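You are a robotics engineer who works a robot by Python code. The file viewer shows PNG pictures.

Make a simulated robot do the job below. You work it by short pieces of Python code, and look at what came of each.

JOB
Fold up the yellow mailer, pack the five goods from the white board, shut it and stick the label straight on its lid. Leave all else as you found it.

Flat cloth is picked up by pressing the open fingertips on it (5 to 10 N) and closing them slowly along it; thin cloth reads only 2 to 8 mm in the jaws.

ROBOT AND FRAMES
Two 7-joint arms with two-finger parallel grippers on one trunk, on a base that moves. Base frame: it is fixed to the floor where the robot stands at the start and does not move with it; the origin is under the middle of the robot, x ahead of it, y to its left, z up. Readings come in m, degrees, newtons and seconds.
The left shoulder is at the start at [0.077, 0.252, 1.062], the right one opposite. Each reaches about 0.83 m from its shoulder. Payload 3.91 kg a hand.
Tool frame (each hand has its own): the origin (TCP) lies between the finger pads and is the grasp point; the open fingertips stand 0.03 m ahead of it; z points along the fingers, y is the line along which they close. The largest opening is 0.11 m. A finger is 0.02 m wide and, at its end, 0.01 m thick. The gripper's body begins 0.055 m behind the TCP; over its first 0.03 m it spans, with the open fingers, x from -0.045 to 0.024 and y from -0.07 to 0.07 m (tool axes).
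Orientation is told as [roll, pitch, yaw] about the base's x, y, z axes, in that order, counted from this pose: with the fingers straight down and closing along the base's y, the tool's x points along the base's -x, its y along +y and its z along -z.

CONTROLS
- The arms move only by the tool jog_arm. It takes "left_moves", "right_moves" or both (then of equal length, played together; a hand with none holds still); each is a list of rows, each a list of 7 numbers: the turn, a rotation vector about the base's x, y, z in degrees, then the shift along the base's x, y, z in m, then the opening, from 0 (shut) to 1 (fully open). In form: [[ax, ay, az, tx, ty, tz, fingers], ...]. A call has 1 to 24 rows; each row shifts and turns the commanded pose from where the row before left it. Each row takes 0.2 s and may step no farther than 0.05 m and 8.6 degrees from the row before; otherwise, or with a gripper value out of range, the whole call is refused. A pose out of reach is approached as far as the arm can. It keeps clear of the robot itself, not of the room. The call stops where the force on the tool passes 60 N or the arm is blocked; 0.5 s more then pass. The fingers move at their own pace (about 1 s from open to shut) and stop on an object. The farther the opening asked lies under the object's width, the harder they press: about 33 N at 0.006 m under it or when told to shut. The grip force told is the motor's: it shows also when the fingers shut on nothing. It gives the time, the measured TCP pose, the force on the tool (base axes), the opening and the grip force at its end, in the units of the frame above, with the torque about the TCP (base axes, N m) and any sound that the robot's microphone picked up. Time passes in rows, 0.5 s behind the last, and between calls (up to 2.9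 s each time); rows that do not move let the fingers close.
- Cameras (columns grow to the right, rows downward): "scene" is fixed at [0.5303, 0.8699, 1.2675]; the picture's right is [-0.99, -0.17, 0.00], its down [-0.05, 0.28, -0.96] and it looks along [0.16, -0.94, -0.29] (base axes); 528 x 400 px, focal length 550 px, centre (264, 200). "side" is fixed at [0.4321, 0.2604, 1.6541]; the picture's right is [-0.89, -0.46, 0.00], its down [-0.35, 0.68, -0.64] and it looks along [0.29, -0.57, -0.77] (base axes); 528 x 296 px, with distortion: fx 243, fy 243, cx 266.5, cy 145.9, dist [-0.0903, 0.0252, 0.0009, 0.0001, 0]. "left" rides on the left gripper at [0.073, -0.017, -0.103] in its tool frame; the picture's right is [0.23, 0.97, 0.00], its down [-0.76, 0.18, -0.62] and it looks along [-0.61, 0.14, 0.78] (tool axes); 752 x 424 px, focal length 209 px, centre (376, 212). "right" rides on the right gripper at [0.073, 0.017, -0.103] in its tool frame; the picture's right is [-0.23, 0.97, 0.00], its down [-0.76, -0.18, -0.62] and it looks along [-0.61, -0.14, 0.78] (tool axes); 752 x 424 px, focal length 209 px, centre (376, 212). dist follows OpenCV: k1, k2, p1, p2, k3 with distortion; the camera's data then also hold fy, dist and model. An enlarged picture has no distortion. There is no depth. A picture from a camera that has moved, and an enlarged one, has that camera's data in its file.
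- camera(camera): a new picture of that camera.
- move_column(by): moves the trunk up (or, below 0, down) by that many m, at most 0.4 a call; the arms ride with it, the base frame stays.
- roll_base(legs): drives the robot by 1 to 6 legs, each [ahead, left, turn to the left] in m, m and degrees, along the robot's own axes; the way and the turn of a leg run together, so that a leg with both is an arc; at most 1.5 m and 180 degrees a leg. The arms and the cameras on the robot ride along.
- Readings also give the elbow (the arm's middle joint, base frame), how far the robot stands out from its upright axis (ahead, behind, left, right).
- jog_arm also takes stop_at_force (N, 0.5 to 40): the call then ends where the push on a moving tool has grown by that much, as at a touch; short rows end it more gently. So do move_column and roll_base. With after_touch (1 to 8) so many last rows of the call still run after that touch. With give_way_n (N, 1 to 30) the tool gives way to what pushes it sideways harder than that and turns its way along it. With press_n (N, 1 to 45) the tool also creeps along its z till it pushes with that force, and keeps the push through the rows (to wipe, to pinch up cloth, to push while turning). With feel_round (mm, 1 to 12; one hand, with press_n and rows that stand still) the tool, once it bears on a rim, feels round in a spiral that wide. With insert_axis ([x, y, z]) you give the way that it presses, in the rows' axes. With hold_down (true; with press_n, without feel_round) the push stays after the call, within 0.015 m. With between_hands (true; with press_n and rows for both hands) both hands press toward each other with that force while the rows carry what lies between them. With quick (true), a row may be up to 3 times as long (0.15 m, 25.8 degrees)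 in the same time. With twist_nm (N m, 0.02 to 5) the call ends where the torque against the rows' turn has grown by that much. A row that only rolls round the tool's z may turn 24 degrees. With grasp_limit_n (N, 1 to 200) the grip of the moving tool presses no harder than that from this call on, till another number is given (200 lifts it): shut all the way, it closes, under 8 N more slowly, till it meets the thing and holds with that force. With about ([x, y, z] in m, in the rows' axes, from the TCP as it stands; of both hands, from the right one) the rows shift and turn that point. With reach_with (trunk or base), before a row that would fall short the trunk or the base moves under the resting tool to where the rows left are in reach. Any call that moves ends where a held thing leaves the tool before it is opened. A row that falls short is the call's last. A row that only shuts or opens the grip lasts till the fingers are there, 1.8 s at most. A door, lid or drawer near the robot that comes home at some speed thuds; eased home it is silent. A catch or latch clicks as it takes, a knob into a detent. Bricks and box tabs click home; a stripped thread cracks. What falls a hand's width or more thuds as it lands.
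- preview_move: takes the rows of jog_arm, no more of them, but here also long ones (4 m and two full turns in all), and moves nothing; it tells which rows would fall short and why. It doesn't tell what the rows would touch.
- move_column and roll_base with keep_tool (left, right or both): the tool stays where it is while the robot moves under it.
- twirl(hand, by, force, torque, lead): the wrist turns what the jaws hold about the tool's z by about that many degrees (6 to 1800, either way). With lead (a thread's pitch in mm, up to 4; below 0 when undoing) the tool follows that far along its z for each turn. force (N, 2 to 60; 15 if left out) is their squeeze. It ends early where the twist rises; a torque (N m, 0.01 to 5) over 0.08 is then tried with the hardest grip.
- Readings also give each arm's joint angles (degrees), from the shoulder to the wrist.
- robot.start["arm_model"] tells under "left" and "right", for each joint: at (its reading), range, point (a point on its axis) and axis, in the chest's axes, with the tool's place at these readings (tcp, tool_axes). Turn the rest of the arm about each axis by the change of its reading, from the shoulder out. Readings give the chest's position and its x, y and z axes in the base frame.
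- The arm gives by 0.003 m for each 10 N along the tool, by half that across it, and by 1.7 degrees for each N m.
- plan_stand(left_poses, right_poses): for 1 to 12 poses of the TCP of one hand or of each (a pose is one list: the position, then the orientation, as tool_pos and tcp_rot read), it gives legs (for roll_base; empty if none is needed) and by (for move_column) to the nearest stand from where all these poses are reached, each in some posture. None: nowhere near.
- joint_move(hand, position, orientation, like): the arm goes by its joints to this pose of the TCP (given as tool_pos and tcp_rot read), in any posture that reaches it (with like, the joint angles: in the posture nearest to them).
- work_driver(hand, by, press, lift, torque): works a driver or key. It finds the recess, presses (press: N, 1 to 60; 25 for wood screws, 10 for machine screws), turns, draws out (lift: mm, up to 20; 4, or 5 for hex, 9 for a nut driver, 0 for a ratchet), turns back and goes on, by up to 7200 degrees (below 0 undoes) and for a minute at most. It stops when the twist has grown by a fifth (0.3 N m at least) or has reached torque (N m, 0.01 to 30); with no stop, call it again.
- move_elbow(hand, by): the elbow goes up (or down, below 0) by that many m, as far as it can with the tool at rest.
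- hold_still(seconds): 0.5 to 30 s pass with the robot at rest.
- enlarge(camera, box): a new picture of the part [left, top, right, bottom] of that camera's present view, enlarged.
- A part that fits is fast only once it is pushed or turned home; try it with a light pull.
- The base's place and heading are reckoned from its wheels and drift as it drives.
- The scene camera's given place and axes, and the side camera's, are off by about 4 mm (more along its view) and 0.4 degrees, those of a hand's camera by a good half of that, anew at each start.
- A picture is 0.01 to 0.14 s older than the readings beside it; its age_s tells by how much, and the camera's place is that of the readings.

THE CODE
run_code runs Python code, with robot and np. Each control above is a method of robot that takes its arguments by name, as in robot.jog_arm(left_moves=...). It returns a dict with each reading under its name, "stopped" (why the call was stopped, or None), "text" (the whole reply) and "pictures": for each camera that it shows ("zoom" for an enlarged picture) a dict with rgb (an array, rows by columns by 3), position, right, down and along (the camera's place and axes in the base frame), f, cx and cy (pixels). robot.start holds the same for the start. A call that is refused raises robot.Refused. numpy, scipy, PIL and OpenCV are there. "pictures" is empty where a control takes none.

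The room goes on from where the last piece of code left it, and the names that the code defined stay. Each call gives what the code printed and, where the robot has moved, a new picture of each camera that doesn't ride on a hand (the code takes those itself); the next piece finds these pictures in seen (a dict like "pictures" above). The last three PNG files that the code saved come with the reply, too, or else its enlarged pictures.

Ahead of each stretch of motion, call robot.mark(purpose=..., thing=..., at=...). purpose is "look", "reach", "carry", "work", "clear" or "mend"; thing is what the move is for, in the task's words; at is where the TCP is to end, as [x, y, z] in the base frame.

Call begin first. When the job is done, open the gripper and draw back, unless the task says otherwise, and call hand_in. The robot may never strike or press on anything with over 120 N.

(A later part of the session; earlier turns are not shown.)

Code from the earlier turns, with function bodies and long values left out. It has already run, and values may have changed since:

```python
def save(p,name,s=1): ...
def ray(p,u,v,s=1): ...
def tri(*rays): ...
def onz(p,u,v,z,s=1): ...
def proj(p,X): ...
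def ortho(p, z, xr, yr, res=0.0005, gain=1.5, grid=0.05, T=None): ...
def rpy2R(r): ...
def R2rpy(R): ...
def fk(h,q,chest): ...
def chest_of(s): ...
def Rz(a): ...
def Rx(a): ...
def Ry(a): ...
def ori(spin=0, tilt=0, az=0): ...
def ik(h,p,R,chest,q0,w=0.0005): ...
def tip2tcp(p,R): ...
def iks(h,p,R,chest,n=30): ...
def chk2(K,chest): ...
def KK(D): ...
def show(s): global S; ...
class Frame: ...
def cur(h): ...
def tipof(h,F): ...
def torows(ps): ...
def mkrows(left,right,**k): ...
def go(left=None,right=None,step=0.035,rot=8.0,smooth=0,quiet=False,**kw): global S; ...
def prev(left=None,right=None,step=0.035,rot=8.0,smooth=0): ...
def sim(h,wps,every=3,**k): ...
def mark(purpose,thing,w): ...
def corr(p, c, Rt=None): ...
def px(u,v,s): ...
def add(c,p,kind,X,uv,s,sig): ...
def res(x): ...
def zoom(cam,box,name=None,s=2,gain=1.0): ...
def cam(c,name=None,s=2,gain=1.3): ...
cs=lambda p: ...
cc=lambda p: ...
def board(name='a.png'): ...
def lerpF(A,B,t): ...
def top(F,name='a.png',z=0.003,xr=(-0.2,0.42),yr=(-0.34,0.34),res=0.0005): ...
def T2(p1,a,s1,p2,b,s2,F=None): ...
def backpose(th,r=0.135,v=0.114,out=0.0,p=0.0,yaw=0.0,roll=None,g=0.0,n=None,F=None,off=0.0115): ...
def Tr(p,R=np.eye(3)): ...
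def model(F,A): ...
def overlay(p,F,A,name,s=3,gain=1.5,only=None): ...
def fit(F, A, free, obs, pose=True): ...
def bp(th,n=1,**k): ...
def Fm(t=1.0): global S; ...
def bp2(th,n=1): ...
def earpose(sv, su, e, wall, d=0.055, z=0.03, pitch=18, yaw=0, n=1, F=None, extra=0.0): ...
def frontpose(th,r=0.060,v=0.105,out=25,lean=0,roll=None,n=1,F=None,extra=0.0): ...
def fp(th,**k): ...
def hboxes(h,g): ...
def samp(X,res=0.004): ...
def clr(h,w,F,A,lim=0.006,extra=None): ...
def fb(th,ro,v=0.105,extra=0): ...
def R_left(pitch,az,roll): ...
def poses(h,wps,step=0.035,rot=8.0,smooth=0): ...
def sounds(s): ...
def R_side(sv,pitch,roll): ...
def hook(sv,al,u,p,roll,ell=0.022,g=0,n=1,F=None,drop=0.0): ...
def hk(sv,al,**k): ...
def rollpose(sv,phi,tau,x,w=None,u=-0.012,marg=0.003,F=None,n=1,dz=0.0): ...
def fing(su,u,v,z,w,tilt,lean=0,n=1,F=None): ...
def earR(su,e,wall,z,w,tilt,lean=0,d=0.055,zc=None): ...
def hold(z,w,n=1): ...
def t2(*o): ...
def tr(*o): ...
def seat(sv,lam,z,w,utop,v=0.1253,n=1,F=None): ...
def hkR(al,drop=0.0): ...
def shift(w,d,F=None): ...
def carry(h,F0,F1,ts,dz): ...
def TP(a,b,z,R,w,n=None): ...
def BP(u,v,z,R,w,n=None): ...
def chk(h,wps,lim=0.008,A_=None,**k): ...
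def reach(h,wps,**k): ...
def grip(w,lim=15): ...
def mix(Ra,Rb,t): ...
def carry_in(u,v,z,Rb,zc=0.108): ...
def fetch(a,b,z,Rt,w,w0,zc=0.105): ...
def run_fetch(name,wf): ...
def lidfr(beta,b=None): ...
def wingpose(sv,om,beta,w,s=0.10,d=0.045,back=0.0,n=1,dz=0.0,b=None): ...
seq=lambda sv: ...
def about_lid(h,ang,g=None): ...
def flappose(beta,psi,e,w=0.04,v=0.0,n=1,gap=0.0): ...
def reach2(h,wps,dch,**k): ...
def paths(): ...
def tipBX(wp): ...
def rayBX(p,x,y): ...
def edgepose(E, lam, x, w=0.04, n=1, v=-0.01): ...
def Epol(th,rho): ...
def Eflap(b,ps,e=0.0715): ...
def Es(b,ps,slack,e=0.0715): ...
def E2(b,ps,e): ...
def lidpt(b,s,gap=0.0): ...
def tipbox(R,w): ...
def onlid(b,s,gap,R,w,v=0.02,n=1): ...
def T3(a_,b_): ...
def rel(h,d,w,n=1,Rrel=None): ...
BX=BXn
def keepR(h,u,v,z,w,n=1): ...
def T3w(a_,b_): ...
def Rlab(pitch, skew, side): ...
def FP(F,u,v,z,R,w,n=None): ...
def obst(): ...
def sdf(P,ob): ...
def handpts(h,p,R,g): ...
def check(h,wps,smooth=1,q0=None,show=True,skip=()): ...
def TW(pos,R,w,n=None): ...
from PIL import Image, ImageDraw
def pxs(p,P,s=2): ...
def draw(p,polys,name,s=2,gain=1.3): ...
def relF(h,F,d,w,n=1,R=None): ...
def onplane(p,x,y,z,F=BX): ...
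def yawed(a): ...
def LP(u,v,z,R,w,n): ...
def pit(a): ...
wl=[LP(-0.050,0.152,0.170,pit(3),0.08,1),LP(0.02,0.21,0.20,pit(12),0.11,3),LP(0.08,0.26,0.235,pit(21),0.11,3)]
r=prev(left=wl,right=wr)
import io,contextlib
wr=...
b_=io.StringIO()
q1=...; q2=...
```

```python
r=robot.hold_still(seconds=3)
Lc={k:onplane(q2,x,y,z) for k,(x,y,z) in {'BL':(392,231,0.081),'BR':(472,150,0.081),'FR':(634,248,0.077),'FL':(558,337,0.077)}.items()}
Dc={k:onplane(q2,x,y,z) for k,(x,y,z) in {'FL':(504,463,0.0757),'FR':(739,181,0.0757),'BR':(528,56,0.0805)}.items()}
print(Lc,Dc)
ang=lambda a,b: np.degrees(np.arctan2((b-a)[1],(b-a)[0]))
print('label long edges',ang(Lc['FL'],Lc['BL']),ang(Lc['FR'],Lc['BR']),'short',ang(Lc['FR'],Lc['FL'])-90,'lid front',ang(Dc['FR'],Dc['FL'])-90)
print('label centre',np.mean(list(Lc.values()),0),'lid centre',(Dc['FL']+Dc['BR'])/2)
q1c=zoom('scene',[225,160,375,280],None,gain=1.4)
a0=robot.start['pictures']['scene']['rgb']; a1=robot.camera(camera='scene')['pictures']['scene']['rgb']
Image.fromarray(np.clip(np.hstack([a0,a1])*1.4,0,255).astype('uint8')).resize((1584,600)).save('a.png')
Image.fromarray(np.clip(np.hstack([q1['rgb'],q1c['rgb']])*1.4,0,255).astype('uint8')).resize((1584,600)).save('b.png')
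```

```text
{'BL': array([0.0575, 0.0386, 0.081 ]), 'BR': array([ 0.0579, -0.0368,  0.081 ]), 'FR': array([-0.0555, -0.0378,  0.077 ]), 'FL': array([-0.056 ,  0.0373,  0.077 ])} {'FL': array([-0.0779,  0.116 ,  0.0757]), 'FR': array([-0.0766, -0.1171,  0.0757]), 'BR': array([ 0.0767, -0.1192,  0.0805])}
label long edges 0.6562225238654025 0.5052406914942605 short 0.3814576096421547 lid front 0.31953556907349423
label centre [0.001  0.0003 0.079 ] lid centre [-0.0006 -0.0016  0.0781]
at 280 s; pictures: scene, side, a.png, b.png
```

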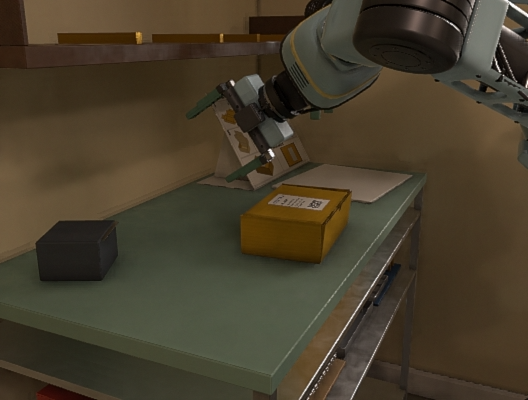

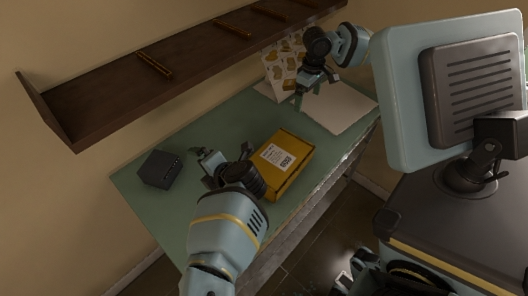

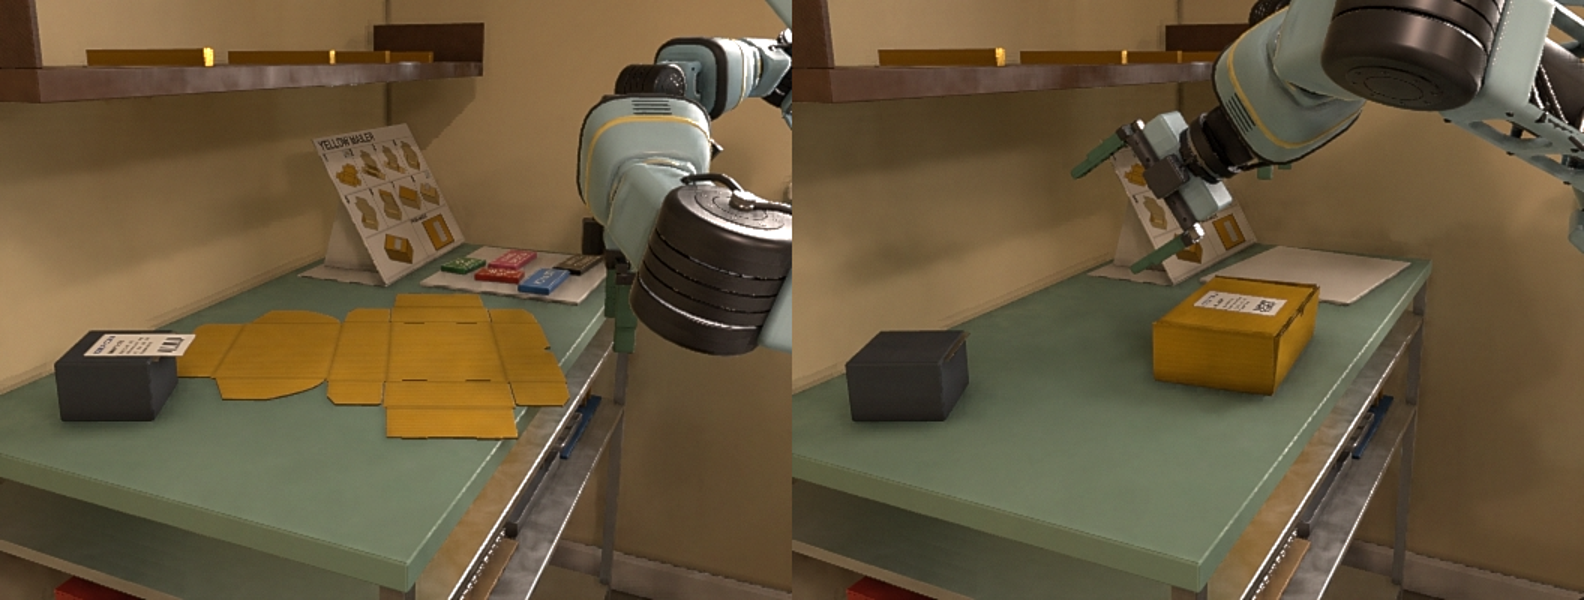

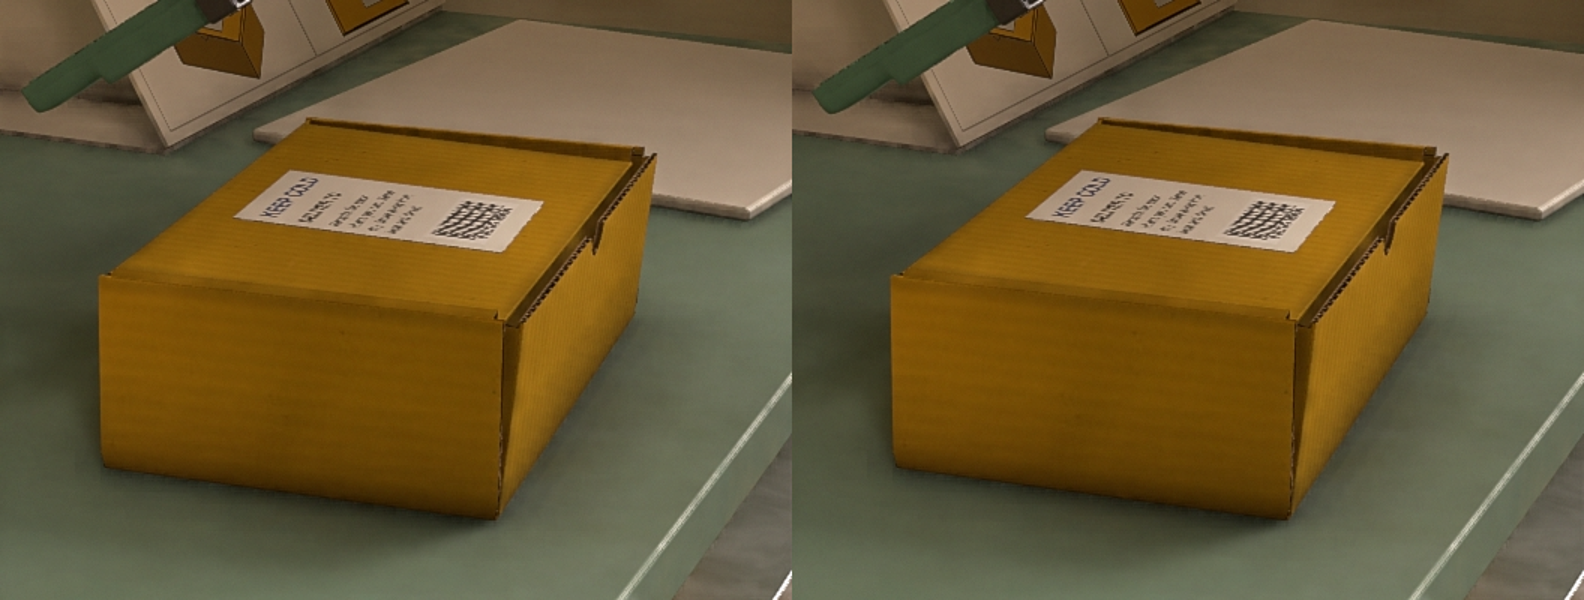

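Request:
hand_in()

```text
Handed in.
```

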